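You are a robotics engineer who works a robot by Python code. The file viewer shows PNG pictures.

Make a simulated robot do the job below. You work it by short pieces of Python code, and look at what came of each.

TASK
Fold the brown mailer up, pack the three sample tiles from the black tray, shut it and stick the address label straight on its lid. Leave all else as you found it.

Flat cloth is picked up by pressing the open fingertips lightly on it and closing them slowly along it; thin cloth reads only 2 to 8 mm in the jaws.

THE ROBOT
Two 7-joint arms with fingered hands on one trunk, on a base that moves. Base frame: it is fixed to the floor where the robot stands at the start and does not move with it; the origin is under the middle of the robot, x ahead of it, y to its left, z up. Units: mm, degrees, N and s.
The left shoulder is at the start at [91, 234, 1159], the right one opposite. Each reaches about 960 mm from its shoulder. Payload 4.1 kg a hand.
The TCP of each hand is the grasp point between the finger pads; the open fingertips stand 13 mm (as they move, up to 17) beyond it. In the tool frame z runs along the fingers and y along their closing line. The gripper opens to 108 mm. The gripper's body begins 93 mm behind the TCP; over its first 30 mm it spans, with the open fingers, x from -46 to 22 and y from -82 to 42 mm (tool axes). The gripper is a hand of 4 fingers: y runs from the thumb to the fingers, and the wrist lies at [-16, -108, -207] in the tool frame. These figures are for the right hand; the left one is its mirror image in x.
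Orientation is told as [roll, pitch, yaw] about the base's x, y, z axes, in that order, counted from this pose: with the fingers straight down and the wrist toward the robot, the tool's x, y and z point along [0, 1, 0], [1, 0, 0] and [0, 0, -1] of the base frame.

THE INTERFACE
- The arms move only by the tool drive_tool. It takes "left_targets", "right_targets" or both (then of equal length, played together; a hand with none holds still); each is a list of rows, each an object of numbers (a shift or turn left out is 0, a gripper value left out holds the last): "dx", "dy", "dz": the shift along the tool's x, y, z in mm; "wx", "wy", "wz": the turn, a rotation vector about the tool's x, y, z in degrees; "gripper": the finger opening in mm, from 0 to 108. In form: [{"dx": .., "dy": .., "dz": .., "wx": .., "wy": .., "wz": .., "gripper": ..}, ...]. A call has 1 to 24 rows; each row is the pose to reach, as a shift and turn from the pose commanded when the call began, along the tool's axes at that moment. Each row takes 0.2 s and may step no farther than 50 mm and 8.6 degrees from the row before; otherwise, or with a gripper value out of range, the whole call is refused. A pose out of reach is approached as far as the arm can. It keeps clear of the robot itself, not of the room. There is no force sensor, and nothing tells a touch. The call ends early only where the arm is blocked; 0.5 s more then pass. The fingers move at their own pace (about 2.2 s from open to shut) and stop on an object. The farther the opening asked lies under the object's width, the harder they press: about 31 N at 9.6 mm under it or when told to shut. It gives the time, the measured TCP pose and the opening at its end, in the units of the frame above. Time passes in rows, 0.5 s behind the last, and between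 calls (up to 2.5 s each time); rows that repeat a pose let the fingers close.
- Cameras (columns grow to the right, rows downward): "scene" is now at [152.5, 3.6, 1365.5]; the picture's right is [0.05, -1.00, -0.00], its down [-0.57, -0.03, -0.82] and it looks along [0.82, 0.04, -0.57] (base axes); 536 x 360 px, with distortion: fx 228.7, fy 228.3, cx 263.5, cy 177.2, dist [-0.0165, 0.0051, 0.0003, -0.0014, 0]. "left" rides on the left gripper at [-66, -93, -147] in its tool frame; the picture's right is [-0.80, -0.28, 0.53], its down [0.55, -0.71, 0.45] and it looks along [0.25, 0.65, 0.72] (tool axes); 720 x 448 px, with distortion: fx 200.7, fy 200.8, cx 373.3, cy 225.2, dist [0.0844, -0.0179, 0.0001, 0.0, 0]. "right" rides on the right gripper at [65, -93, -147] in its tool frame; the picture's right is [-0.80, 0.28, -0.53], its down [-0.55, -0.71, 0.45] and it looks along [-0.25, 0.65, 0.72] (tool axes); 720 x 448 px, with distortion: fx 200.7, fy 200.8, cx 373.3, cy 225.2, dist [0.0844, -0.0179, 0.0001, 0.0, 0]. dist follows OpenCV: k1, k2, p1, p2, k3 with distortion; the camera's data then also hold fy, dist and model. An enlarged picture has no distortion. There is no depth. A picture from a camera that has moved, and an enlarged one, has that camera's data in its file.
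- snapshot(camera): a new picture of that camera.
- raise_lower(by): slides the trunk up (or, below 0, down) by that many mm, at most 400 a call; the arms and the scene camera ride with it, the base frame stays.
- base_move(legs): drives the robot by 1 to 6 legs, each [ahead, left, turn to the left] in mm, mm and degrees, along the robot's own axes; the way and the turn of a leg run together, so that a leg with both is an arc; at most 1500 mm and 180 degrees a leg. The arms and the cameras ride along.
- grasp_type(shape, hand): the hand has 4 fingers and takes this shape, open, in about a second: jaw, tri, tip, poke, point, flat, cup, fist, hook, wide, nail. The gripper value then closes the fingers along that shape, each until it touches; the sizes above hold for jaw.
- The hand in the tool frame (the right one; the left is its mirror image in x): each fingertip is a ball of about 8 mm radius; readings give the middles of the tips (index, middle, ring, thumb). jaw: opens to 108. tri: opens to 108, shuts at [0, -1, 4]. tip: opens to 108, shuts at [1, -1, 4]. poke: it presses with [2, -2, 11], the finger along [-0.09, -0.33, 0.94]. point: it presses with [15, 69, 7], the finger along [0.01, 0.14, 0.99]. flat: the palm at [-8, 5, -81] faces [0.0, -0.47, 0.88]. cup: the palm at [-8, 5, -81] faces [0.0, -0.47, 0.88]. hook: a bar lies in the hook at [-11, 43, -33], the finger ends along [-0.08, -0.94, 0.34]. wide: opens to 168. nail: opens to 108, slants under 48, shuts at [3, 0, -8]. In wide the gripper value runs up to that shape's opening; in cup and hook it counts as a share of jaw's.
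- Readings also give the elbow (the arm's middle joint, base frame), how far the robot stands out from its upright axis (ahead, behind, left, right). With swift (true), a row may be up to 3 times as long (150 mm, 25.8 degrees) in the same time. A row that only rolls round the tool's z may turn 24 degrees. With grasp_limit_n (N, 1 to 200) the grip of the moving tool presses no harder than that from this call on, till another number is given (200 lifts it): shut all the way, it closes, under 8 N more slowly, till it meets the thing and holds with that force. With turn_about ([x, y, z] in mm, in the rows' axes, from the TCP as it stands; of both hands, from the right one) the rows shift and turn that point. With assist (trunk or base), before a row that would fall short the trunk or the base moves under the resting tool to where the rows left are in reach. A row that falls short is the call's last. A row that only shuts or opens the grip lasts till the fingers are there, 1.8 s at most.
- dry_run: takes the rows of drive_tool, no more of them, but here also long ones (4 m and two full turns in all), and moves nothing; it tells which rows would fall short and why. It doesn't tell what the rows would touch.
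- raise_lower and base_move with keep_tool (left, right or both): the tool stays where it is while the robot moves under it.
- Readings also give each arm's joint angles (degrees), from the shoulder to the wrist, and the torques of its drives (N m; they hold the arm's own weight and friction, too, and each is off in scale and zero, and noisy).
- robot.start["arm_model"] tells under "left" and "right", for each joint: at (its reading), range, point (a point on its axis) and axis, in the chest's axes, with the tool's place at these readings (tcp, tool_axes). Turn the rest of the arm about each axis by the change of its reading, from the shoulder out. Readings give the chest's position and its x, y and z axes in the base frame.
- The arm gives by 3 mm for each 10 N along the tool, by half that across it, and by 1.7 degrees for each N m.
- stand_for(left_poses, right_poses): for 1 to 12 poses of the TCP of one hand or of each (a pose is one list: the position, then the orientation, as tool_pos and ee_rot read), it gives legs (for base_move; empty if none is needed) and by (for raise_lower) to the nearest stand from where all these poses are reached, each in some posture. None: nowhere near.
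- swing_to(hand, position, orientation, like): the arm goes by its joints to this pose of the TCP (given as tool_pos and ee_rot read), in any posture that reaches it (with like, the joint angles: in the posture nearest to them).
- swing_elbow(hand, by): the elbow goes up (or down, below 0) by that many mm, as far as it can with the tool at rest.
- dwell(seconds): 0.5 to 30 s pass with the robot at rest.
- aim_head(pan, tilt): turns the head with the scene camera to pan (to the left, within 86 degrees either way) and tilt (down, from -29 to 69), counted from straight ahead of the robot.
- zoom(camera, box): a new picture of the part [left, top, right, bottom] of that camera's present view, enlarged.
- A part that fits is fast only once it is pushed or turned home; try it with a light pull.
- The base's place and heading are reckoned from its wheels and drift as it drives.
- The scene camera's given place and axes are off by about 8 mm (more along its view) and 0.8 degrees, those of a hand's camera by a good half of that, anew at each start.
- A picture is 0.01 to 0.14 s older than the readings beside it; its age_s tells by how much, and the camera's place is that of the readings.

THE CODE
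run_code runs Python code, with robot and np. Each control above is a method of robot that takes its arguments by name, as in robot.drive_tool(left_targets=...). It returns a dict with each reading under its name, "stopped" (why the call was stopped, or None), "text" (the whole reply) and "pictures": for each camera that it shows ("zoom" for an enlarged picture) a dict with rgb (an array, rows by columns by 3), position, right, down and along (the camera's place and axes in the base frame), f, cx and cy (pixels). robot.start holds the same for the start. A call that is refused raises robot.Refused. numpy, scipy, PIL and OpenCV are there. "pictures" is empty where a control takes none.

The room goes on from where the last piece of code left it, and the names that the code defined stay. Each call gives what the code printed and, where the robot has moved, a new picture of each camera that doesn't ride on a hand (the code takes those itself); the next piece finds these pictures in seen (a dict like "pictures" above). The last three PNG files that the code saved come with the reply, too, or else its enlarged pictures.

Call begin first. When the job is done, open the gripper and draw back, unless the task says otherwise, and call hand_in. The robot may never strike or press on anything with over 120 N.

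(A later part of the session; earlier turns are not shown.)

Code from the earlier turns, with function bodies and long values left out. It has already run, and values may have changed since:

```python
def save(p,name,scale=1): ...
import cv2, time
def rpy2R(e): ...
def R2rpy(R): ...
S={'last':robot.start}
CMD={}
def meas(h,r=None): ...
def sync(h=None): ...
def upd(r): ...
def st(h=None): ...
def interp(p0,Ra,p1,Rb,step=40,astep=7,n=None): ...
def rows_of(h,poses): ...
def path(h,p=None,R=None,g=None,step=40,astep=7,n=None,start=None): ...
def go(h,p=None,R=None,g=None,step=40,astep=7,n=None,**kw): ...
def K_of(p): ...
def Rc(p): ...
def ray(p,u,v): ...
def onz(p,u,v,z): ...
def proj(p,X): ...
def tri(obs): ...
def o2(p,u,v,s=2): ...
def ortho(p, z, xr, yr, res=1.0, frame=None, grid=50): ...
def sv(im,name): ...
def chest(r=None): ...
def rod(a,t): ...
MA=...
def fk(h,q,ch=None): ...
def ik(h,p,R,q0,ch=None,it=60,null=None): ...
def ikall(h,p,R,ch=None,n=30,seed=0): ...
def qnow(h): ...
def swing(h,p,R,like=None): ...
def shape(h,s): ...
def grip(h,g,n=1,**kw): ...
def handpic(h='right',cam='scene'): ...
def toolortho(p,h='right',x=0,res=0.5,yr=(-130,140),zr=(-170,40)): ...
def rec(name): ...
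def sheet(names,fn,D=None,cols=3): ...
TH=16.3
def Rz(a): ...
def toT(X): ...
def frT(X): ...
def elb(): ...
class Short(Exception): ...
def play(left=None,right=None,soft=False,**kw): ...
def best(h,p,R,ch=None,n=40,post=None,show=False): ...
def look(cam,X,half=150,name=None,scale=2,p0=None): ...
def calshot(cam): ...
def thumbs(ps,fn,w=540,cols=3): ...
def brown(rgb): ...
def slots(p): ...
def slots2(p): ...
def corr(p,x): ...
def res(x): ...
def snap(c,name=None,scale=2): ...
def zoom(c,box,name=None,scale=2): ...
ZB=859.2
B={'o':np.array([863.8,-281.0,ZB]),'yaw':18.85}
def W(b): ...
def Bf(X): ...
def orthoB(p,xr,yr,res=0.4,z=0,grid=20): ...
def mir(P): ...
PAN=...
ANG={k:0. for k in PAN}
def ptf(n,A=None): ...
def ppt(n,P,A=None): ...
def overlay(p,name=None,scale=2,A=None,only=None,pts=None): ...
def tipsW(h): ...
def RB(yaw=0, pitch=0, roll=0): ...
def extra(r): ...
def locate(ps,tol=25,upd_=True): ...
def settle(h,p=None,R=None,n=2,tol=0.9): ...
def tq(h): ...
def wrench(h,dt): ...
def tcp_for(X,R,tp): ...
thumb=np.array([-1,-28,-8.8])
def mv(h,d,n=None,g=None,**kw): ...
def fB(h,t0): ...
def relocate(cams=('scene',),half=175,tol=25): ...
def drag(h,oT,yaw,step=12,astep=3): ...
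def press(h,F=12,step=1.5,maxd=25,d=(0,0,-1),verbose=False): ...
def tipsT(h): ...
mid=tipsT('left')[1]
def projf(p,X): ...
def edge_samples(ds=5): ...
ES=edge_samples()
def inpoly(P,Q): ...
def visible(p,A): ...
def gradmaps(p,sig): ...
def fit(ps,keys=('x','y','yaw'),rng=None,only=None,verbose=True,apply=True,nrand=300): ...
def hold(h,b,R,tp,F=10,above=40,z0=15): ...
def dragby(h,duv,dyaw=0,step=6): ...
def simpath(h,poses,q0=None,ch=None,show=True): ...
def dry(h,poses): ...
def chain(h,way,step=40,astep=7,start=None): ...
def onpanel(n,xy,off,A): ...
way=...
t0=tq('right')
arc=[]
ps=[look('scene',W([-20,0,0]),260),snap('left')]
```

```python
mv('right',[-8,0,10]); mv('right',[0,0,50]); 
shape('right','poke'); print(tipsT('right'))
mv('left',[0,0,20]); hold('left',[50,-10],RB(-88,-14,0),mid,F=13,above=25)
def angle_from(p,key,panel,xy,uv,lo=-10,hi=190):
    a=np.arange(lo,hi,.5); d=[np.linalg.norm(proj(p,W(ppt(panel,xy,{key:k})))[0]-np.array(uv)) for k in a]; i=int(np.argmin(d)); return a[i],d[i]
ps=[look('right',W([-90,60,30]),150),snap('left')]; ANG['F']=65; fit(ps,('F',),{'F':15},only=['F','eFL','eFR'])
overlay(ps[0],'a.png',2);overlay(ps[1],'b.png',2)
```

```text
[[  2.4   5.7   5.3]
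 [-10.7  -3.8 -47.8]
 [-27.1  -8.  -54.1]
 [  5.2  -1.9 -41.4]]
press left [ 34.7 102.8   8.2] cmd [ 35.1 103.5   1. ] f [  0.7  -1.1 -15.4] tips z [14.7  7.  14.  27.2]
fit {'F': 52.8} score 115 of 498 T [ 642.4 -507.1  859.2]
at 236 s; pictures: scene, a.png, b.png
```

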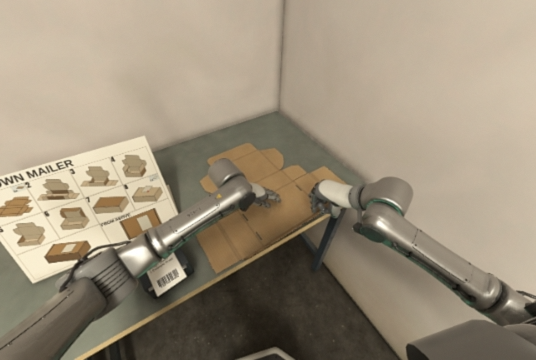

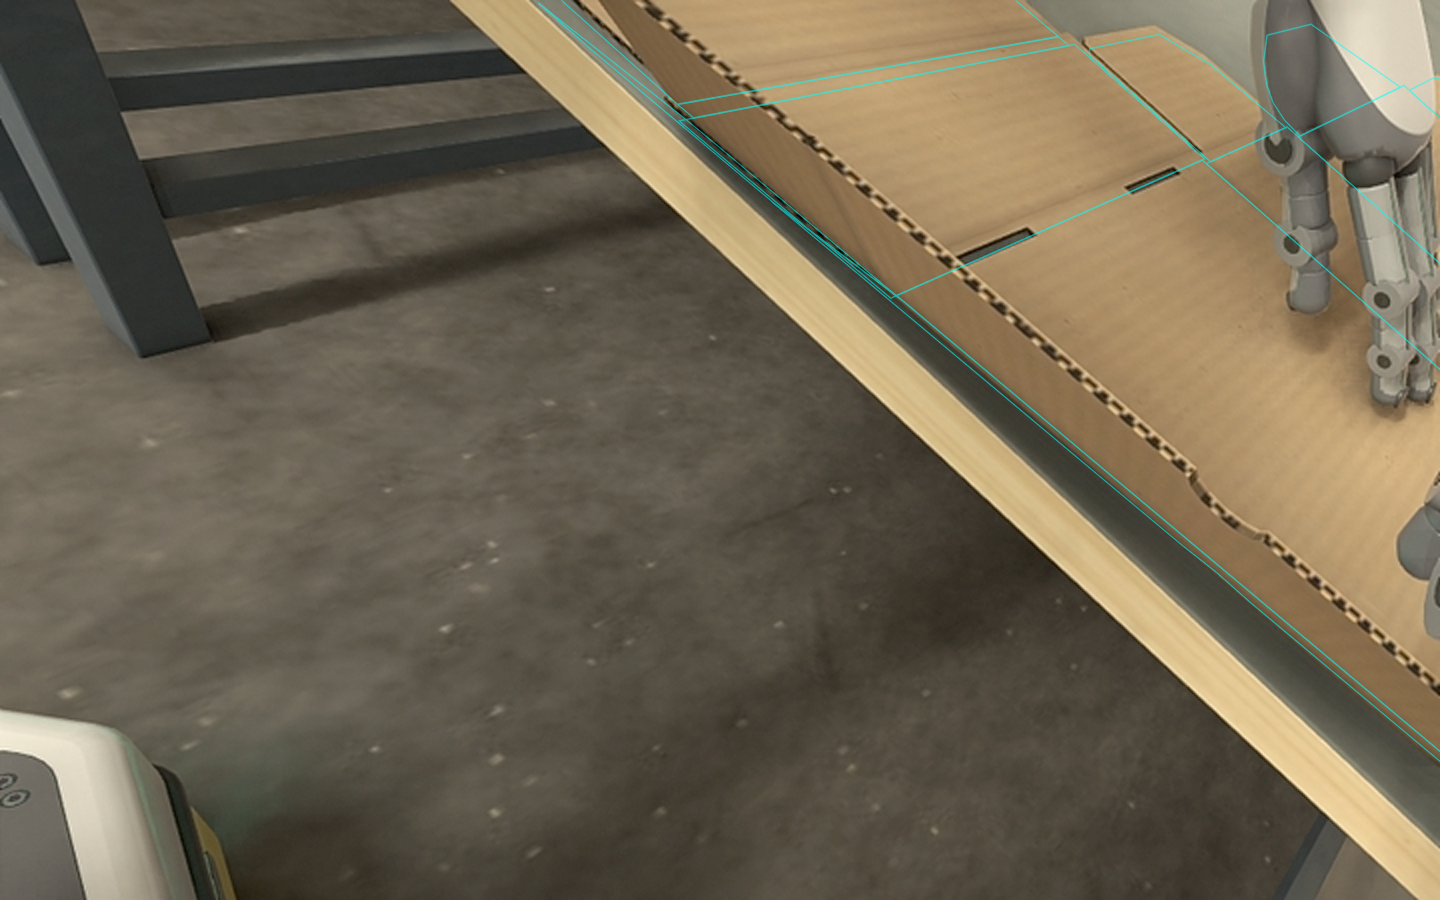

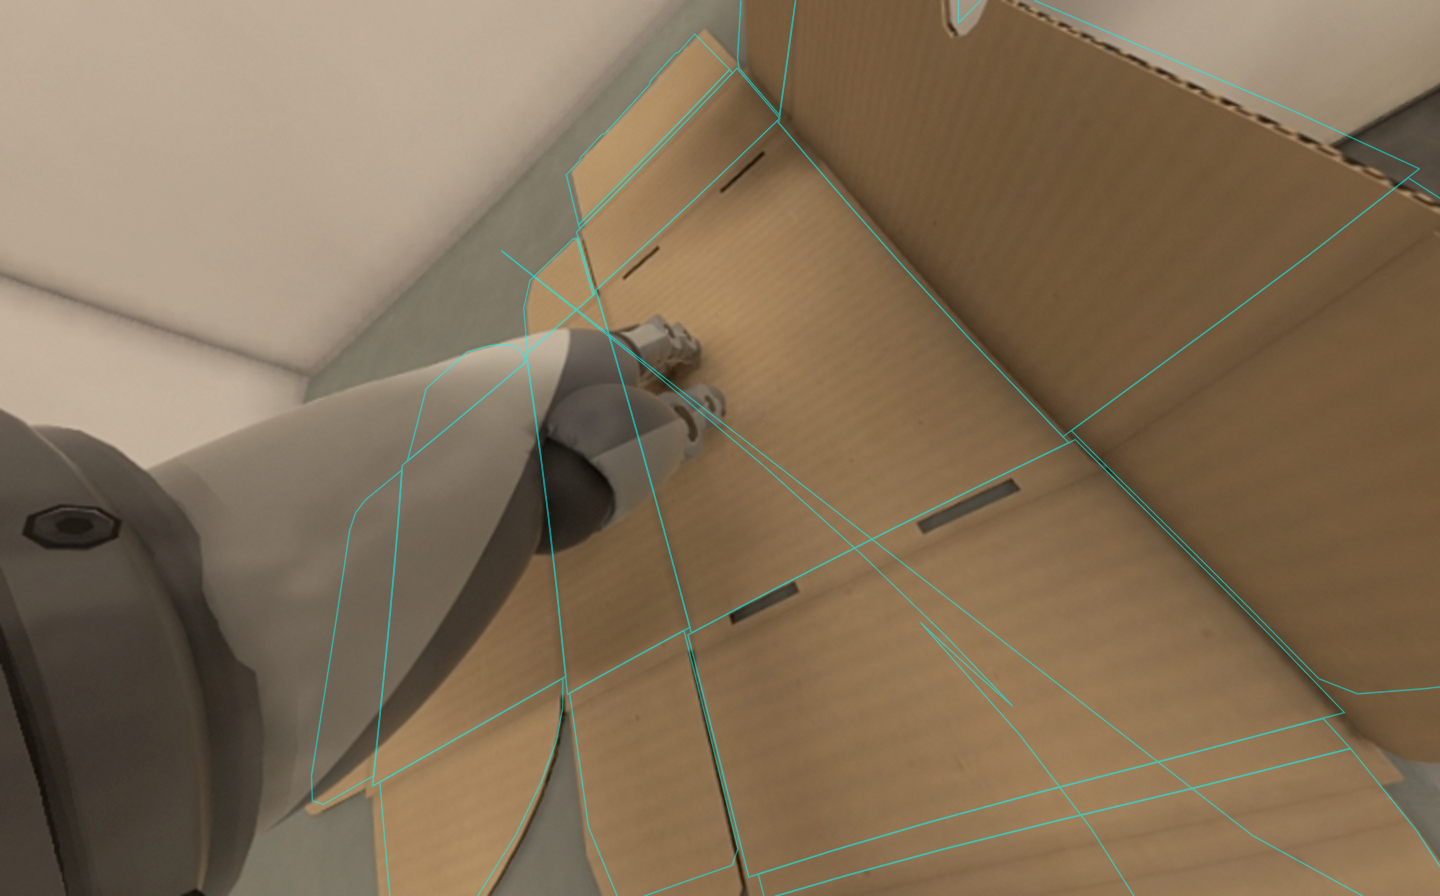

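```python
fit(ps+[look('scene',W([60,0,0]),330)],('x','y','yaw'),{'x':12,'y':12,'yaw':3},only=[n for n in PAN if n not in('F','eFL','eFR')])
print(angle_from(ps[0],'F','F',(-160,11),(1193/2,470/2)),angle_from(ps[0],'F','F',(-160,-11),(1263/2,538/2)),angle_from(ps[1],'F','F',(-149,0),(958/2,34/2)))
ANG['F']=70; overlay(ps[1],'b.png',1.5)
```

```text
fit {'x': 753.8, 'y': -301.1, 'yaw': 18.8} score 801 of 4311 T [ 639.  -500.6  859.2]
(np.float64(64.5), np.float64(1.0940156560013405)) (np.float64(63.5), np.float64(1.4828198240202357)) (np.float64(60.5), np.float64(2.175172785604342))
at 236 s; pictures: b.png
```

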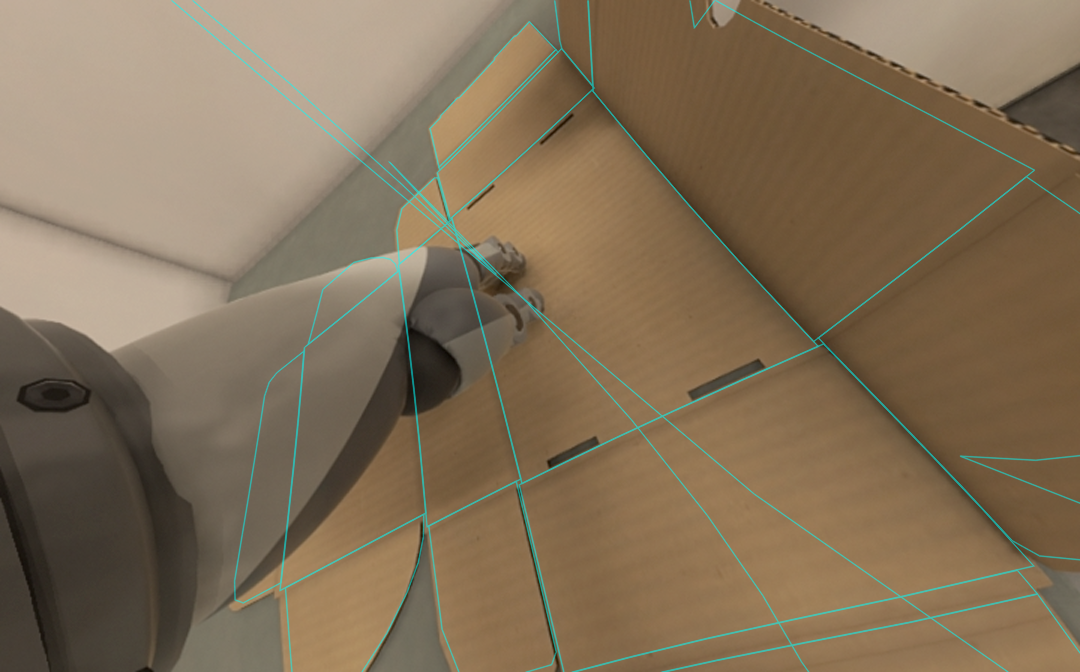

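```python
ANG['F']=64
pk=np.array([2.3,5.6,5.2])
def arcposes(panel,key,xy,angs,Rf,tp,off=-10,A=None):
    return [(tcp_for(W(onpanel(panel,xy,off,{**(A or {}),key:a})),Rf(a),tp),Rf(a)) for a in angs]
Rf=lambda a: RB(12,np.interp(a,[60,150],[55,20]))
arc=arcposes('F','F',(-143,-45),[48,60,70,80,90,100,110,120,130,140,148],Rf,pk)
pre=[(arc[0][0]+Rz(B['yaw'])@[-15,0,70],arc[0][1])]
simpath('right',chain('right',pre+arc))
play(right=chain('right',pre)); settle('right'); play(right=chain('right',arc,step=9,astep=5))
print(Bf(tipsW('right'))[0]); upd(robot.dwell(seconds=1))
p=look('scene',W([-20,0,0]),260); overlay(p,'a.png',2,A={'F':148})
play(right=chain('right',arc[-2:1:-1],step=15,astep=7))
p=look('left',W([-81,0,50]),80,'b.png',1.5); p2=look('scene',W([-81,100,50]),150,'c.png',2)
```

```text
right max err 0.1 min margin 11.0 elbow v min -655.0 wrist v min -629.0 q end [ -1.5  34.3 -16.9 117.4  36.2 -44.7  -3.6]
[-46.7 -46.3  45.4]
at 249 s; pictures: scene, a.png, b.png, c.png
```

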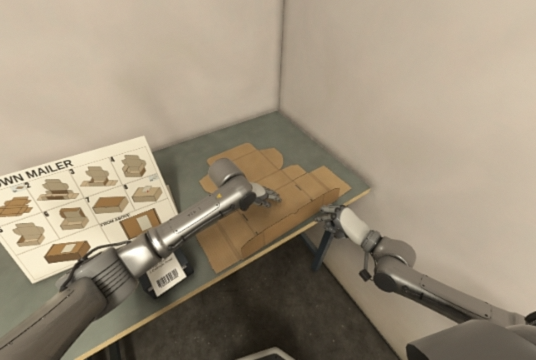

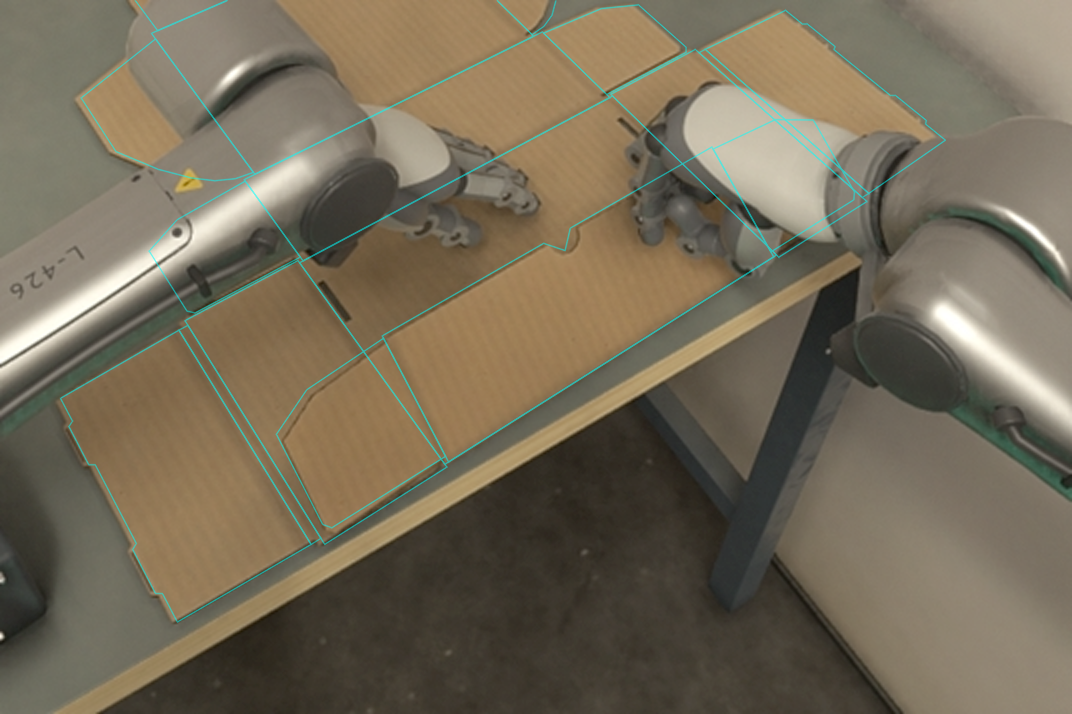

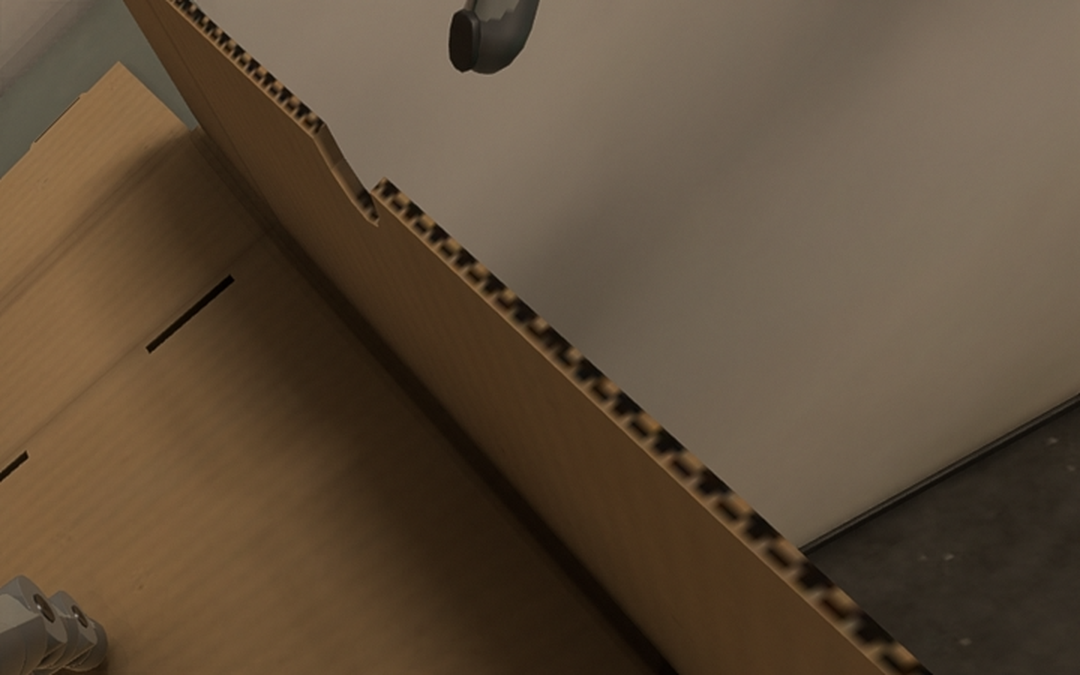

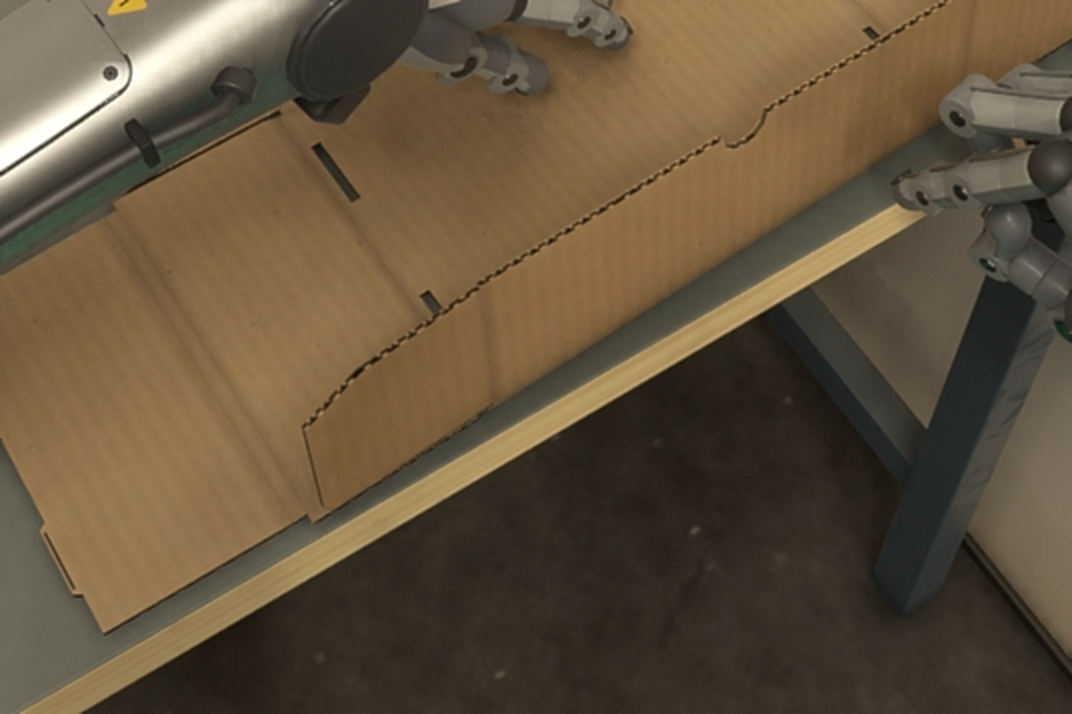

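```python
ANG['F']=100
ps=[look('scene',W([60,0,0]),330),snap('left'),snap('right')]
fit(ps,('x','y','yaw'),{'x':8,'y':8,'yaw':2},only=[n for n in PAN if n not in('F','eFL','eFR')])
print(angle_from(p2,'F','F',(-160,11),(718/2,138/2)),angle_from(p2,'F','eFL',(-142.5,200.5),(304/2,426/2)),angle_from(p,'F','F',(-160,11),(385/1.5,182/1.5)))
fit(ps,('F',),{'F':6},only=['F','eFL','eFR'])
overlay(ps[0],'a.png',2)
```

```text
fit {'x': 754.4, 'y': -299.1, 'yaw': 18.9} score 848 of 2949 T [ 640.1 -498.8  859.2]
(np.float64(97.0), np.float64(2.8581649136449347)) (np.float64(94.5), np.float64(0.36932697527899444)) (np.float64(95.5), np.float64(1.1181936192592536))
fit {'F': 105.7} score 283 of 747 T [ 640.1 -498.8  859.2]
at 249 s; pictures: a.png
```

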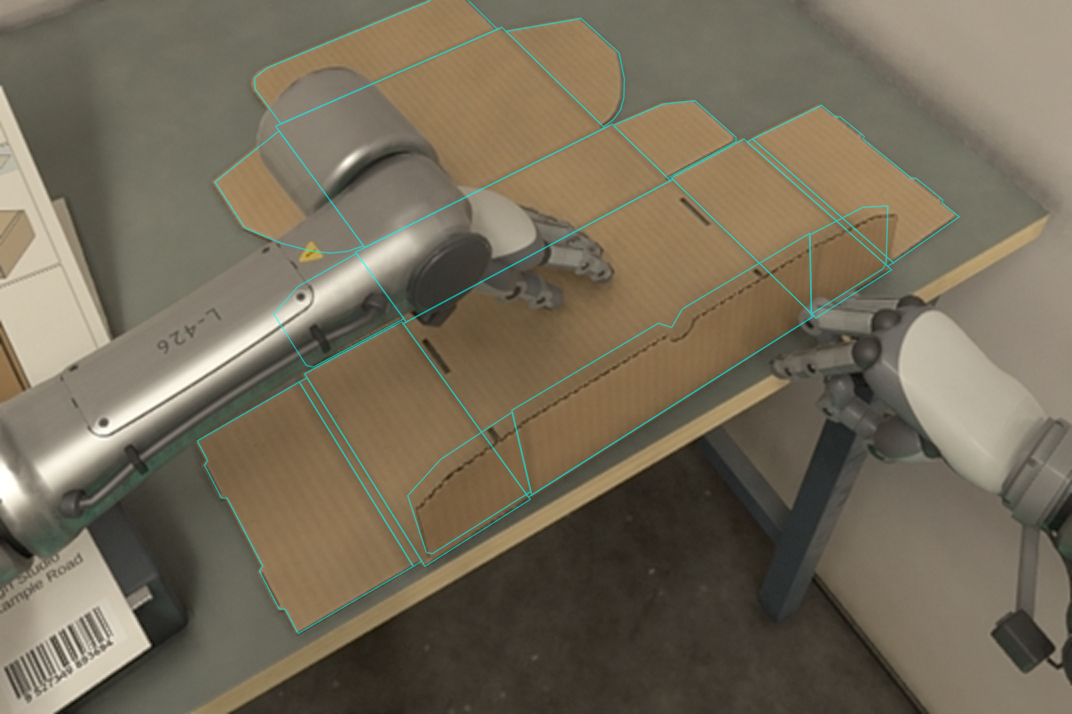

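```python
ANG['F']=95
FOLD_M=[(-10,29,-32),(-10,-2,-32),(-10,-5,-52)]; FOLD_R=[(-29,22,-34),(-28,-6,-38),(-27,-8,-60)]
HS={'point':[[(14,55,-41),(15,67,-13),(15,72,0)],[(-10,22,-33),(-10,-6,-36),(-11,-7,-58)],[(-29,18,-35),(-28,-10,-40),(-27,-11,-62)],[(15,-25,-52),(14,8,-30),(11,36,-29)]],
'poke':[[(6,13,-35),(3,5,-9),(2,5.5,5)],[(-10,33,-33),(-10,3,-28),(-10,-4,-47)],[(-29,26,-33),(-28,-4,-33),(-27,-8,-54)],[(8,-54,-53),(8,-28,-26),(6,-1,-42)]],
'flat':[[(12,69,-54),(12,90,-34),(12,101,-23)],[(-11,75,-55),(-11,100,-31),(-11,113,-19)],[(-33,68,-52),(-34,89,-31),(-34,100,-19)],[(15,-2,-63),(15,27,-38),(14,51,-26)]],
'nail':[[(6,52,-40),(3,41,-14),(1,28,-7.7)],FOLD_M,FOLD_R,[(0,-49,-51),(-1,-55,-17),(-1,-28,-9)]],
'jaw108':[[(10,46,-36),(9,56,-9),(9,61,4)],[(-10,64,-47),(-10,65,-15),(-10,62,4)],[(-29,56,-42),(-28,61,-15),(-28,62,0)],[(-2,-53,-51),(-5,-60,-18),(-7,-61,2)]],
'jaw8':[[(10,27,-33),(9,17,-7),(9,12,4.7)],[(-10,39,-33),(-10,24,-9),(-10,12,4)],[(-29,34,-35),(-28,23,-12),(-28,13,0)],[(2,-42,-51),(1,-29,-16),(0,-12.5,3)]],
'tip108':[[(6,46,-37),(3,55,-11),(1,61,3)],FOLD_M,FOLD_R,[(-2,-53,-53),(-5,-62,-19),(-8,-62,2)]],
'tip8':[[(6,18,-35),(3,11,-9),(2,11,4.8)],FOLD_M,FOLD_R,[(2,-39,-51),(1,-27,-16),(1,-13,4)]],
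'wide':[[(10,71,-58),(9,87,-33),(8,91,-19)],[(-10,79,-67),(-10,92,-38),(-10,92,-19)],[(-29,74,-62),(-29,89,-38),(-29,93,-23)],[(-2,-55,-55),(-6,-72,-24),(-9,-86,-12)]]}
MCP=[(12,28,-88),(-10,31,-92),(-32,29,-88),(3,-38,-104)]
def handsph(h,shp):
    if isinstance(shp,tuple):
        s=(shp[1]-8)/100; J=np.array(HS[shp[0]+'8'])*(1-s)+np.array(HS[shp[0]+'108'])*s
    else: J=np.array(HS[shp],float)
    out=[]
    for f,nm in enumerate(['idx','mid','ring','th']):
        pts=[np.array(MCP[f],float),*J[f]]; rad=[11,10,9,8] if f<3 else [17,13,10,8.5]
        for k in range(3):
            n=4 if k==0 else 3 if k==1 else 1
            for s in np.arange(n)/n: out.append((nm,*(pts[k]+(pts[k+1]-pts[k])*s),rad[k]+(rad[k+1]-rad[k])*s))
        out.append((nm+'Tip',*pts[3],rad[3]))
    for x in (5,-12,-30):
        for y,z in ((15,-96),(-5,-104),(-25,-113),(-45,-123)): out.append(('palm',x,y,z,21))
    out+=[('flange',-16,-62,-145,36),('flange',-16,-80,-170,42),('wrist',-16,-108,-207,58),('cam',69,-103,-158,27),('cam',35,-95,-160,14)]
    N=[o[0] for o in out]; A=np.array([o[1:] for o in out],float)
    if h=='left': A[:,0]*=-1
    return N,A
def spheres(h,shp,p,R,q=None,ch=None):
    N,A=handsph(h,shp); C=p+A[:,:3]@R.T; r=A[:,3]
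    if q is not None:
        t,Rt,P,Ax=fk(h,q,ch); ex=[(P[5]+s*Ax[5]*40,48,'wrist') for s in(-1,1)]
        ex+=[(P[4]+(P[5]-P[4])*s,48,'fore') for s in np.linspace(0,.8,6)]+[(P[3],68,'elbow'),((P[3]+P[4])/2,55,'elbow')]+[(P[2]+(P[3]-P[2])*s,62,'upper') for s in (0,.33,.66)]
        C=np.vstack([C,[e[0] for e in ex]]); r=np.r_[r,[e[1] for e in ex]]; N=N+[e[2] for e in ex]
    return np.array(N),C,r
def polydist(P,Q):
    P=np.array(P,float); d=np.full(len(Q),1e9)
    for a,b in zip(P,np.roll(P,-1,0)):
        s=np.clip((Q[:,:2]-a)@(b-a)/((b-a)@(b-a)),0,1); d=np.minimum(d,np.linalg.norm(Q[:,:2]-a-s[:,None]*(b-a),axis=1))
    d[inpoly(P,Q[:,:2])]=0
    return np.hypot(d,Q[:,2])
ZT=858.0
def boxd(Q,lo,hi): return np.linalg.norm(np.maximum(np.maximum(np.array(lo)-Q,Q-np.array(hi)),0),axis=1)
BRD=np.array([[790.5,36.5,858],[691,446,858],[840,481,1124],[936,71,1124.]])
def envd(C):
    Q=toT(C); d={'table':boxd(Q,[543,-856,830],[1203,1500,ZT]),'wallR':Q[:,1]+875,'wallB':1220-Q[:,0],'disp':boxd(Q,[545,-165,ZT],[720,-15,938])}
    ex=BRD[1]-BRD[0]; ex/=np.linalg.norm(ex); ey=BRD[3]-BRD[0]; ey-=ex*(ex@ey); ey/=np.linalg.norm(ey); M=np.array([ex,ey,np.cross(ex,ey)]).T
    d['board']=polydist(((BRD-BRD[0])@M)[:,:2],(C-BRD[0])@M)
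    return d
def clear(sp,A=None,lim=10,other=None,ignore=(),box=True):
    N,C,r=sp; D=envd(C); Q=Bf(C)
    if box:
        for n in PAN:
            R,t=ptf(n,A); D[n]=polydist(PAN[n][3],(Q-t)@R+[0,0,1])-1
    if other is not None: D['other']=(np.linalg.norm(C[:,None]-other[1][None],axis=2)-other[2][None]).min(1)
    out=[]
    for k,d in D.items():
        if k in ignore: continue
        e=d-r; seen_=set()
        for i in np.argsort(e):
            if e[i]>=(lim if k in PAN or k=='table' else lim+15) or len(seen_)>=3: break
            if N[i] not in seen_: seen_.add(N[i]); out.append(f'{k}:{N[i]}={e[i]:.0f}')
    return ' '.join(out)
def check(h,shp,poses,As=None,q0=None,lim=8,other=None,ignore=(),labels=None,box=True):
    q=qnow(h) if q0 is None else np.array(q0,float); prev=None
    for i,ps_ in enumerate(poses):
        if prev is not None or q0 is None:
            for pp in interp(*(prev or CMD[h])[:2],ps_[0],ps_[1],60,15)[:-1]: q=ik(h,pp[0],pp[1],q)[0]
        q,e,P=ik(h,ps_[0],ps_[1],q); m=MA[h]; mg=np.minimum(q-m['rng'][:,0],m['rng'][:,1]-q); prev=ps_
        print(labels[i] if labels else i,('ERR%.0f '%e if e>2 else '')+'j%d:%.0f'%(mg.argmin()+1,mg.min()),clear(spheres(h,shp,ps_[0],ps_[1],q),As[i] if As else None,lim,other,ignore,box))
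    return q
def nowsp(h,shp): return spheres(h,shp,*meas(h),qnow(h))
def drawsp(p,sps,name,scale=2):
    im=overlay(p,None,scale)
    for N,C,r in sps:
        uv,z=projf(p,C)
        for a,b,c in zip(uv,z,r):
            if b>20 and np.abs(a).max()<3000: cv2.circle(im,tuple(int(k) for k in (a+.5)*scale),int(c*p['f']/b*scale),(255,0,0),1,cv2.LINE_AA)
    sv(im,name)
print(clear(nowsp('left','flat')),'|',clear(nowsp('right','poke')))
drawsp(zoom('scene',[110,110,470,350]),[nowsp('left','flat'),nowsp('right','poke')],'a.png',2.5)
```

```text
table:midTip=-1 table:ringTip=2 table:idxTip=5 base:midTip=-2 base:ringTip=1 base:idxTip=4 Bk:ringTip=4 |
at 249 s; pictures: a.png
```

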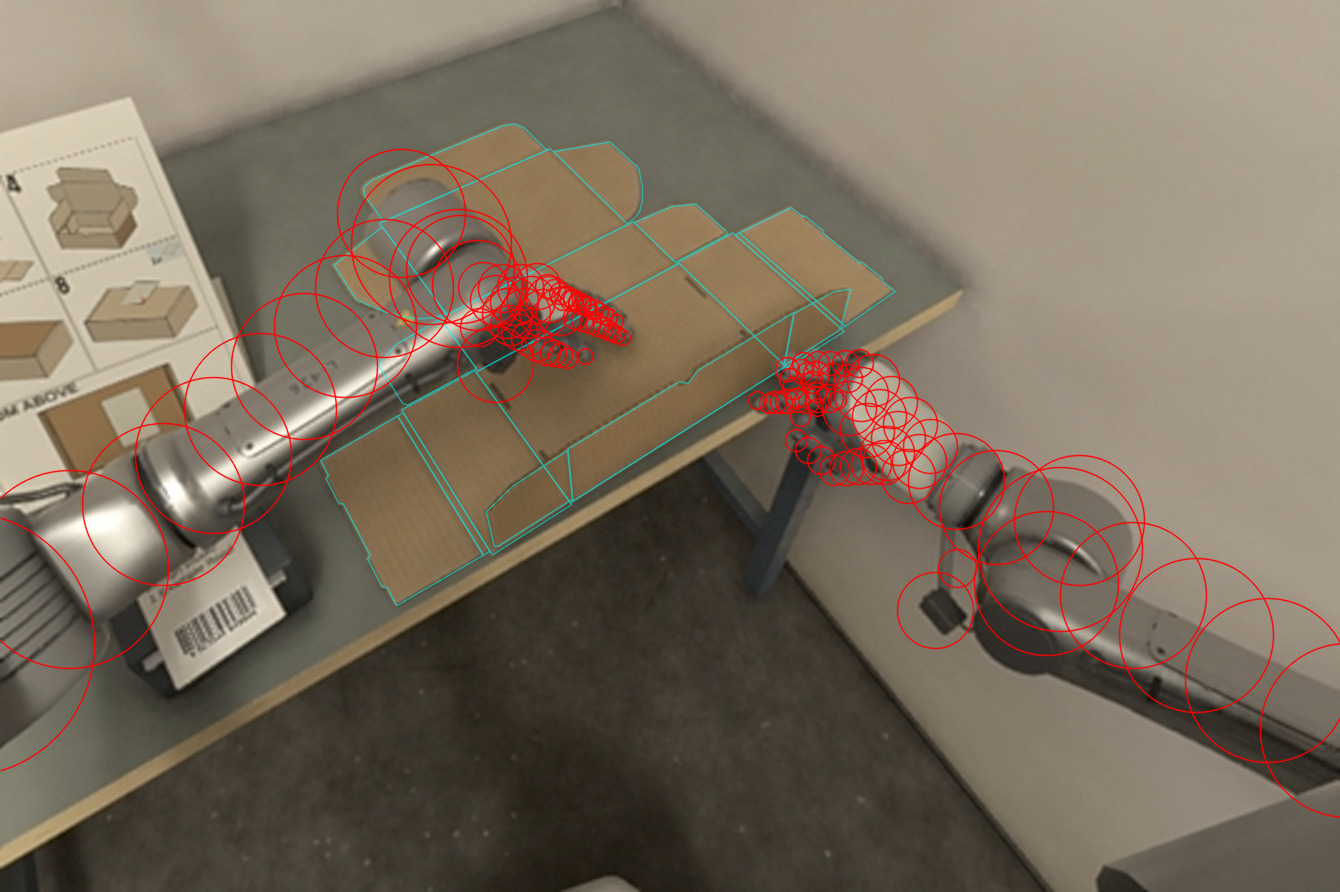

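```python
mv('right',[-10,0,30]); mv('left',[0,0,12]); 
go('right',frT([520,-640,1120]),RB(25,10)); 
mv('left',[0,0,110]); shape('left','jaw'); grip('left',50); elb()
ps=[look('scene',W([60,0,0]),330),snap('right')]
FLAT=[n for n in PAN if n not in('F','eFL','eFR')]
fit(ps,('x','y','yaw'),{'x':12,'y':12,'yaw':3},only=FLAT)
Rg=RB(0,-4); pg=W([-77.5,45,56])
def carry(h,keys,step=12,astep=3.0,start=None):
    p,R=(start or CMD[h])[:2]; pb=Bf(p); Rb=Rz(B['yaw']).T@R; o0=B['o'].copy(); y0=B['yaw']; P=[];BB=[]
    for k in keys:
        o1=frT([k[0],k[1],ZB+(k[3] if len(k)>3 else 0)]); y1=k[2]; n=max(1,int(np.ceil(max(np.linalg.norm(o1-o0)/step,abs(y1-y0)/astep))))
        for i in range(1,n+1):
            o=o0+(o1-o0)*i/n; y=y0+(y1-y0)*i/n; P.append((o+Rz(y)@pb,Rz(y)@Rb)); BB.append((o,y))
        o0,y0=o1,y1
    return P,BB
def boxclear(BB,A=None):
    X=np.vstack([ES[n][0]@ptf(n,A)[0].T+ptf(n,A)[1] for n in PAN]); m={}
    for o,y in BB:
        for k,d in envd(X@Rz(y).T+o).items():
            if k!='table': m[k]=min(m.get(k,1e9),round(float(d.min())))
    return m
keys=[(640,-480,TH-45),(645,-440,TH-62),(652,-400,TH-90)]
P,BB=carry('left',keys,start=(pg,Rg)); print(boxclear(BB))
check('left',('jaw',50),[(pg+[0,0,80],Rg),(pg,Rg)]+P[::6]+P[-1:],box=False,other=nowsp('right','poke'))
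```

```text
elbows T: L [ 592.3  -22.7 1121. ] R [  58.6 -766.7 1340.8] q L [ 52.6  12.4 -52.1  95.   49.5 -85.8   6.2] q R [ -0.1  91.4  -5.7 131.4  90.5 -37.4  -4.4]
fit {'x': 751.9, 'y': -297.8, 'yaw': 18.9} score 771 of 2679 T [ 638.1 -496.8  859.2]
{'wallR': 43, 'wallB': 180, 'disp': 28, 'board': 26}
0 ERR11 j6:0 
1 j2:7 
2 j2:9 
3 j6:16 
4 j6:25 
5 j6:34 
6 j4:38 
7 j4:43 
8 j4:44
at 256 s; pictures: scene, 490_zoom.png
```

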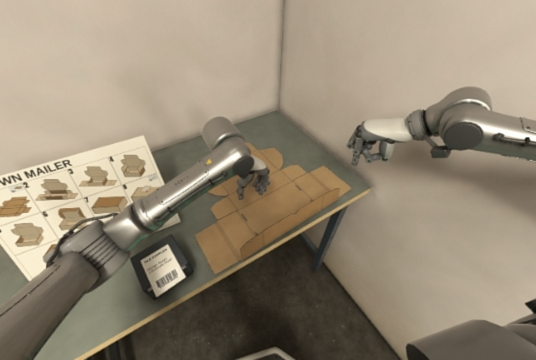

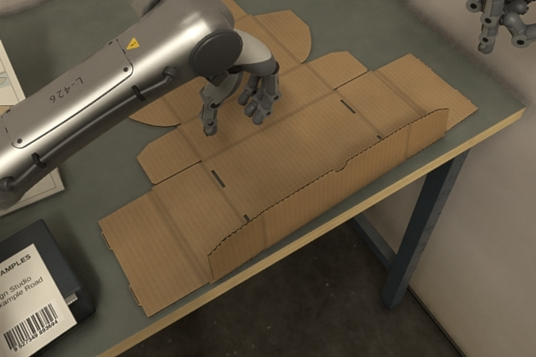

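```python
upd(robot.swing_elbow(hand='left',by=90)); sync('left'); elb()
Rg=RB(0,-4); pg=W([-77.5,75,56]); pa=pg+[0,0,60]
dry('left',chain('left',[(pa,Rg),(pg,Rg)]))
go('left',pa,Rg); settle('left'); elb()
go('left',pg,Rg,step=20); settle('left'); print(Bf(tipsW('left')))
grip('left',0,grasp_limit_n=14); grip('left',0,n=2); st('left'); print(Bf(tipsW('left')))
ps=[look('scene',W([60,0,0]),330),snap('right')]; fit(ps,('x','y','yaw'),{'x':12,'y':12,'yaw':3},only=FLAT); overlay(ps[1],'a.png',2)
```

```text
elbows T: L [ 648.2    0.7 1214.9] R [  58.6 -766.7 1340.8] q L [ 67.1  22.7 -72.2  96.9  62.4 -67.7  18.2] q R [ -0.2  91.3  -5.7 131.4  90.4 -37.4  -4.4]
every row is in reach
elbows T: L [ 607.  -102.9 1192.4] R [  58.6 -766.7 1340.8] q L [  69.1    6.   -86.4  105.9   39.7 -109.   129.2] q R [  0.1  91.2  -6.  131.4  90.1 -37.5  -4.3]
[[ -43.5   63.9   49.3]
 [ -42.2   82.4   49.6]
 [ -42.4   98.8   53.8]
 [-108.6   75.2   55.7]]
left pos [ 657.8 -253.6  915.8] rot [-0.2  4.2 18.8] w 0.0 | cmd-meas [-3.5  1.8 -0.6] t 266.9
[[-70.7  64.4  52. ]
 [-69.1  81.   53.3]
 [-71.5  99.9  55.2]
 [-84.4  71.6  54.1]]
fit {'x': 757.6, 'y': -293.9, 'yaw': 20.2} score 652 of 2683 T [ 644.7 -494.7  859.2]
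at 267 s; pictures: scene, a.png
```

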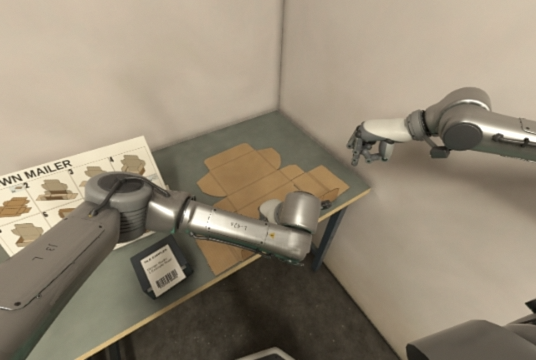

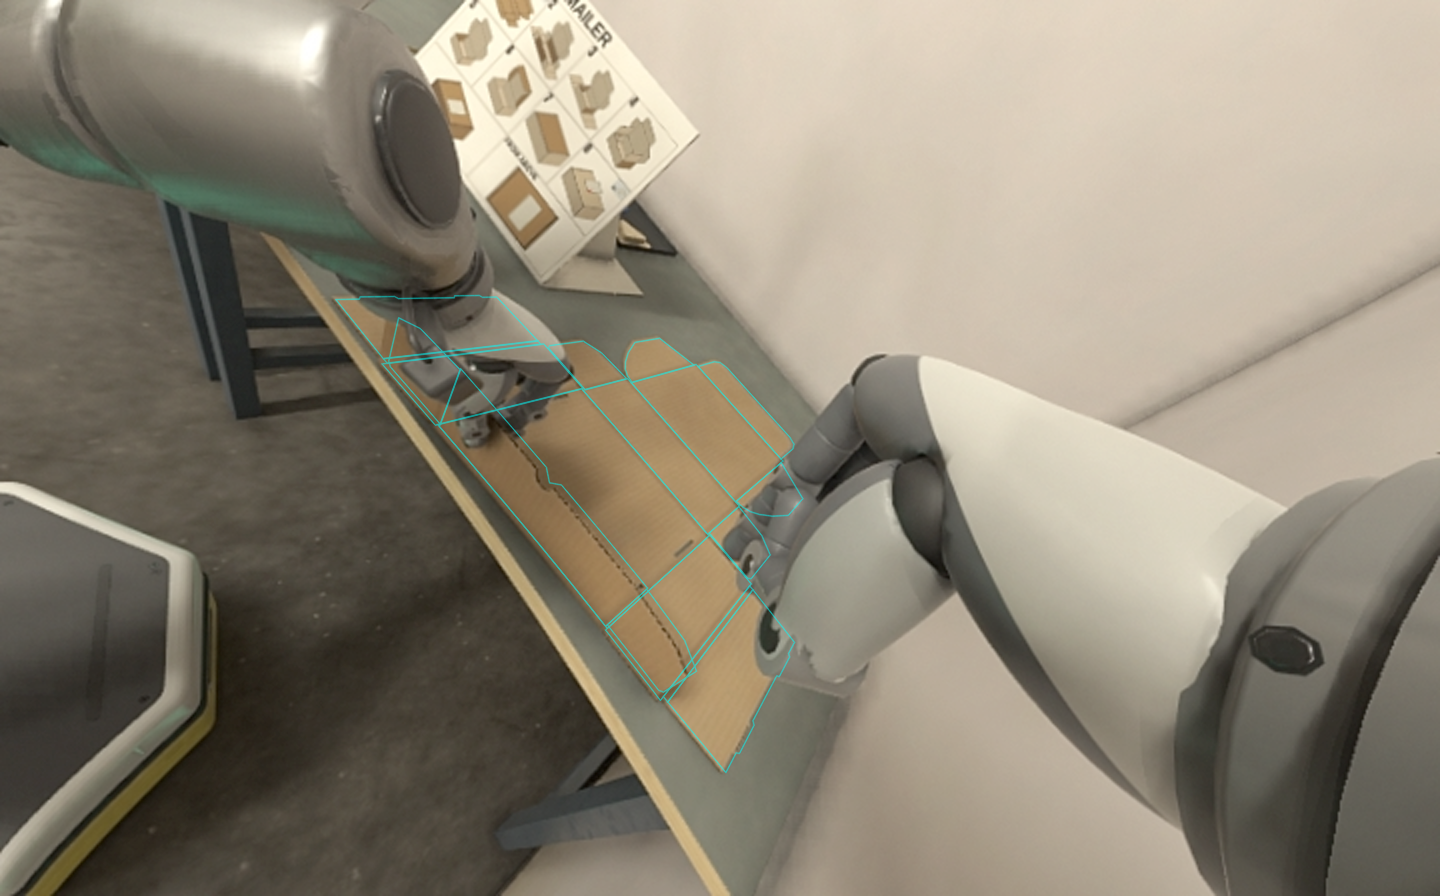

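```python
def docarry(h,keys,**kw):
    P,BB=carry(h,keys,**kw); print('clear',boxclear(BB)); play(**{h:P}); B['o']=BB[-1][0].copy(); B['yaw']=BB[-1][1]
def refit(only=None,r=12,ry=4,cams=('right',),name='a.png',c=(60,0,0),half=330):
    ps=[look('scene',W(c),half)]+[snap(k) for k in cams]; fit(ps,('x','y','yaw'),{'x':r,'y':r,'yaw':ry},only=only or FLAT)
    if name: overlay(ps[0],name,2)
    return ps
docarry('left',[(645,-492,TH-18)],astep=2); ps=refit(ry=8); elb()
docarry('left',[(642,-484,TH-42)],astep=2); ps=refit(ry=8); elb()
```

```text
clear {'wallR': 86, 'wallB': 173, 'disp': 30, 'board': 34}
fit {'x': 761.3, 'y': -279.1, 'yaw': 6.3} score 691 of 2701 T [ 652.4 -481.6  859.2]
elbows T: L [ 641.8  -55.7 1231.2] R [  55.1 -770.  1344. ] q L [  73.8   15.9 -101.6  107.7   33.3  -82.9  118.3] q R [  0.   91.2  -6.  131.4  90.2 -37.4  -4.4]
clear {'wallR': 56, 'wallB': 167, 'disp': 20, 'board': 22}
fit {'x': 761.1, 'y': -278.4, 'yaw': -22.2} score 667 of 2743 T [ 652.3 -480.9  859.2]
elbows T: L [ 668.8    1.  1278.8] R [  61.  -768.  1344.2] q L [  77.5   26.4 -107.5  106.5   28.5  -52.6   91.5] q R [ -0.1  90.9  -6.2 131.3  89.8 -37.3  -4.5]
at 274 s; pictures: scene, a.png
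```

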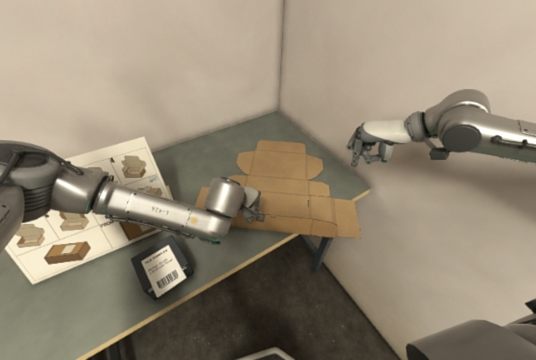

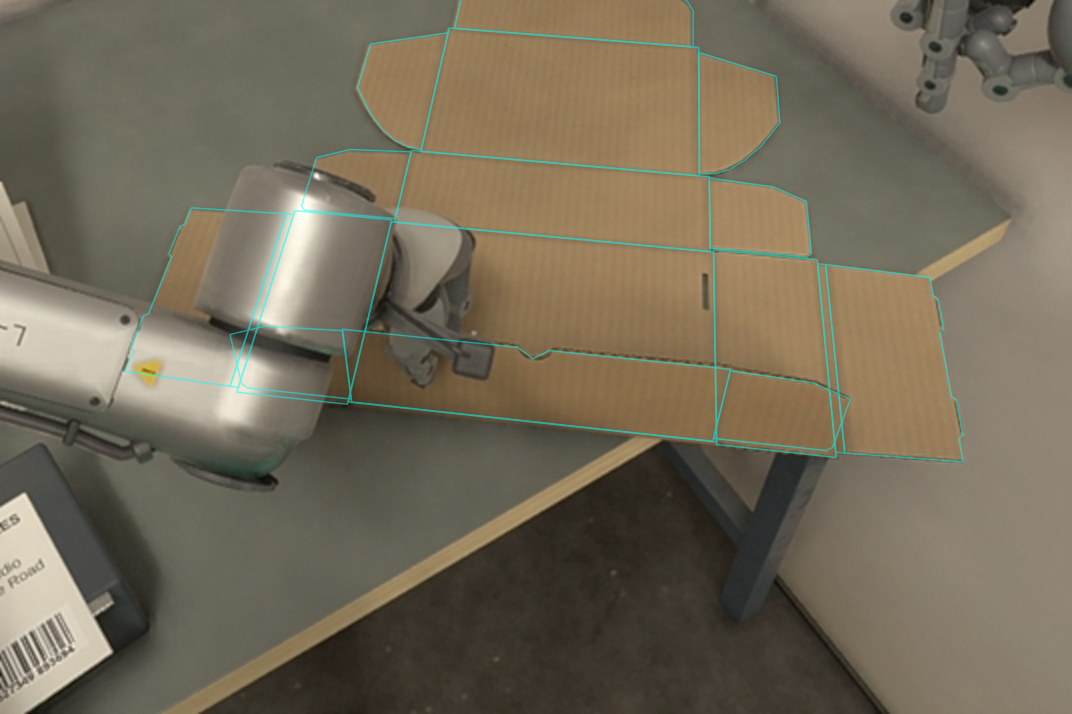

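```python
docarry('left',[(640,-470,TH-52),(636,-440,TH-66)],astep=2); ps=refit(ry=8,name=None); elb()
docarry('left',[(630,-400,TH-90)],astep=2); ps=refit(ry=8); elb()
```

```text
clear {'wallR': 35, 'wallB': 209, 'disp': 74, 'board': 27}
fit {'x': 734.5, 'y': -240.6, 'yaw': -49.3} score 776 of 2787 T [ 637.5 -437.1  859.2]
elbows T: L [ 680.4   31.5 1327.9] R [  57.5 -767.7 1342.1] q L [  84.2   33.  -116.4  103.5   32.4  -24.3   67.2] q R [ -0.2  91.4  -5.6 131.4  90.6 -37.3  -4.6]
clear {'wallR': 44, 'wallB': 289, 'disp': 133, 'board': 94}
fit {'x': 706.3, 'y': -199.9, 'yaw': -79.4} score 853 of 2881 T [ 621.8 -390.1  859.2]
elbows T: L [ 671.2  -18.5 1388.8] R [  57.5 -767.7 1342.1] q L [  96.    27.2 -135.5   93.    38.7    8.1   51.6] q R [ -0.3  91.4  -5.6 131.4  90.5 -37.3  -4.5]
at 281 s; pictures: scene, a.png
```

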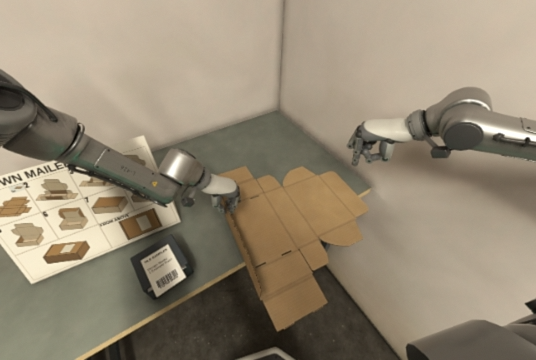

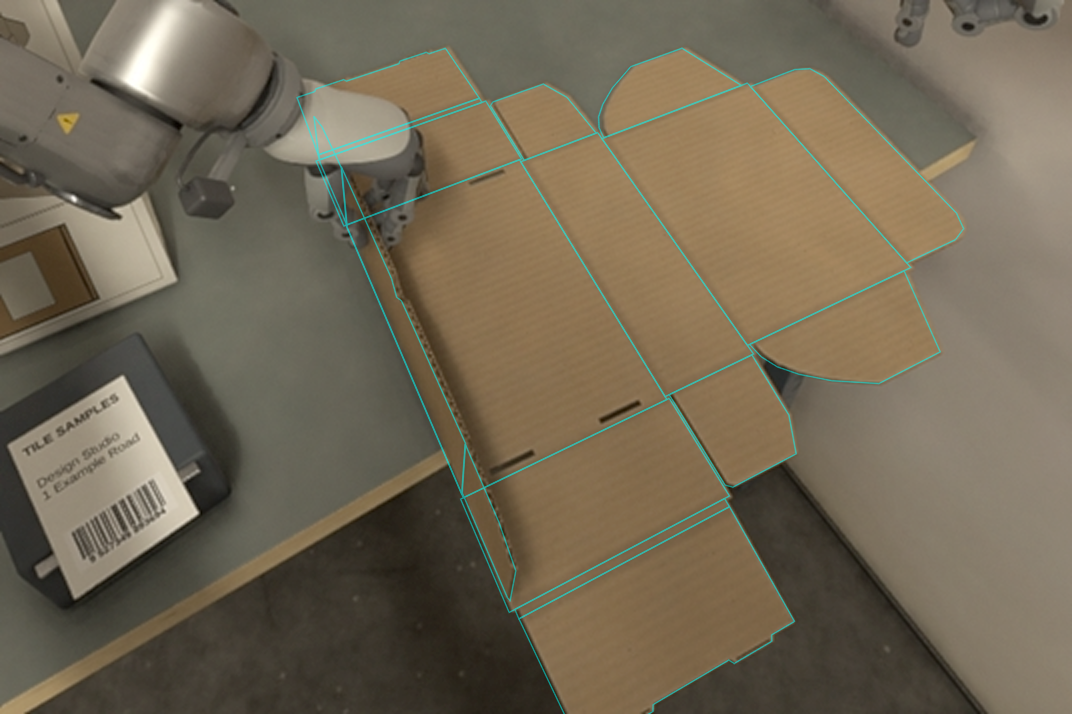

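```python
grip('left',45); mv('left',[0,0,70],step=25) if False else go('left',CMD['left'][0]+[0,0,75],step=25)
upd(robot.swing_elbow(hand='left',by=-170)); sync('left'); elb()
shape('right','point'); pt=tipsT('right')[0].copy(); print(pt)
ps=refit(ry=8,name=None)
Rl=RB(12,8); pl=tcp_for(W([5,-35,12]),Rl,[0,12,4.5])
ql=check('left',('jaw',8),[(pl+[0,0,100],Rl),(pl,Rl)],lim=12)
spl=spheres('left',('jaw',8),pl,Rl,ql)
for a in (100,110,115,120): print(a,clear(spl,{'Bk':a},ignore=('table','base')))
Rf=lambda a: RB(np.interp(a,[0,40,115],[95,100,135]),np.interp(a,[0,35,115],[73,70,30]))
angs=list(range(0,116,10))+[115]
arc=arcposes('Bk','Bk',(143,-100),angs,Rf,pt,off=-11)
pre=[(tcp_for(W([143,-250,120]),Rf(0),pt),Rf(0)),(tcp_for(W([143,-250,-18]),Rf(0),pt),Rf(0)),(tcp_for(W([143,-100,-18]),Rf(0),pt),Rf(0))]
check('right','point',pre+arc,[{}]*3+[{'Bk':a} for a in angs],other=spl,lim=5,labels=['p']*3+angs)
```

```text
elbows T: L [ 672.1   78.6 1292. ] R [  55.4 -770.9 1344.8] q L [ 74.5  37.9 -86.6  79.9 -72.2  43.1 137.9] q R [ -0.3  91.1  -6.2 131.3  90.  -37.1  -4.7]
[15.1 71.9 -1. ]
fit {'x': 706.9, 'y': -200.1, 'yaw': -79.5} score 903 of 2891 T [ 622.3 -390.5  859.2]
0 j7:0 
1 j7:9 table:thTip=3 table:idxTip=5 table:midTip=6 base:thTip=2 base:idxTip=4 base:midTip=4 F:th=5
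100 F:th=5
110 F:th=5
115 F:th=5 lid:idx=9 lid:mid=9 lid:palm=10
120 F:th=5 lid:mid=-3 lid:idx=-2 lid:palm=-2
p j1:26 
p j6:39 
p j2:50 
0 j2:50 Bk:idx=1 Bk:idxTip=1 eBR:idx=2
10 j2:52 Bk:idxTip=1 Bk:idx=1 eBR:idx=2
20 j1:52 Bk:idxTip=1 Bk:idx=1 eBR:idx=2
30 j1:51 Bk:idxTip=1 Bk:idx=2 eBR:idx=3
40 j1:49 Bk:idxTip=1 Bk:idx=1 eBR:idx=3
50 j1:47 Bk:idxTip=1 Bk:idx=2 eBR:idx=3
60 j4:42 Bk:idxTip=1 Bk:idx=3 eBR:idx=5
70 j4:38 Bk:idxTip=1 Bk:idx=4
80 j4:34 Bk:idxTip=1
90 j4:31 Bk:idxTip=1
100 j4:28 Bk:idxTip=1
110 j4:26 Bk:idxTip=0
115 j4:25 Bk:idxTip=0
at 288 s; pictures: scene, 530_zoom.png
```

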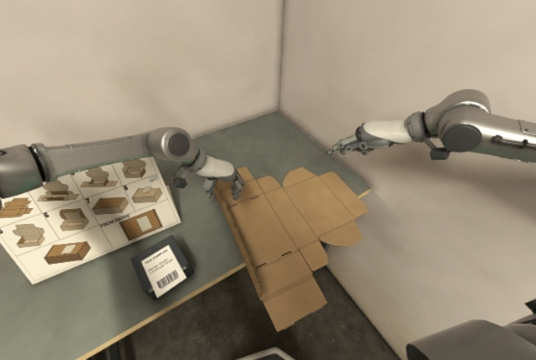

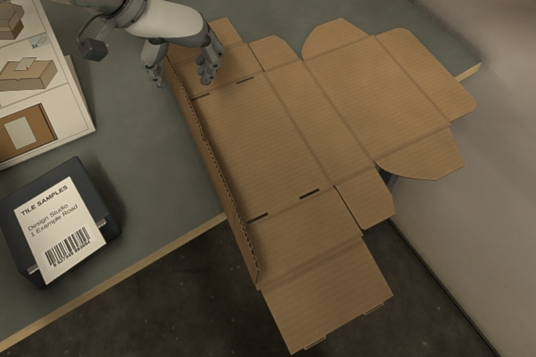

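```python
go('left',frT([600,-370,1110]),RB(0,0)); elb()
Rl=RB(15,5); pl=tcp_for(W([5,-30,12]),Rl,[0,12,4.5])
q=best('left',pl+[0,0,230],Rl,post='A',show=5)
```

```text
elbows T: L [ 669.5   49.7 1440.5] R [  58.9 -767.1 1343.8] q L [ 98.   40.5 -98.1 100.5 -74.7  30.1 173. ] q R [  0.   91.3  -6.1 131.3  90.3 -37.3  -4.5]
[ 44.2  13.6 -43.2 124.5  41.5 -91.6  18.6] 20 elbow [ 541.6  168.7 1083.8] T [ 567.2    9.9 1083.8]
[ 44.7  14.4 -43.8 124.6  42.  -90.8  19.4] 19 elbow [ 544.5  172.9 1087.5] T [ 571.1   13.1 1087.5]
[  97.3   40.4 -105.7  124.9   35.7  -33.4   74. ] 19 elbow [ 628.2  236.1 1433.3] T [ 669.2   50.3 1433.3]
[ 49.2  20.4 -49.1 125.2  44.7 -84.5  25.1] 19 elbow [ 565.1  202.5 1118.8] T [ 599.2   35.8 1118.8]
[ 87.9  40.8 -94.3 125.9  42.7 -42.2  62.1] 18 elbow [ 629.8  254.2 1379.2] T [ 675.8   67.3 1379.2]
at 289 s; pictures: scene
```

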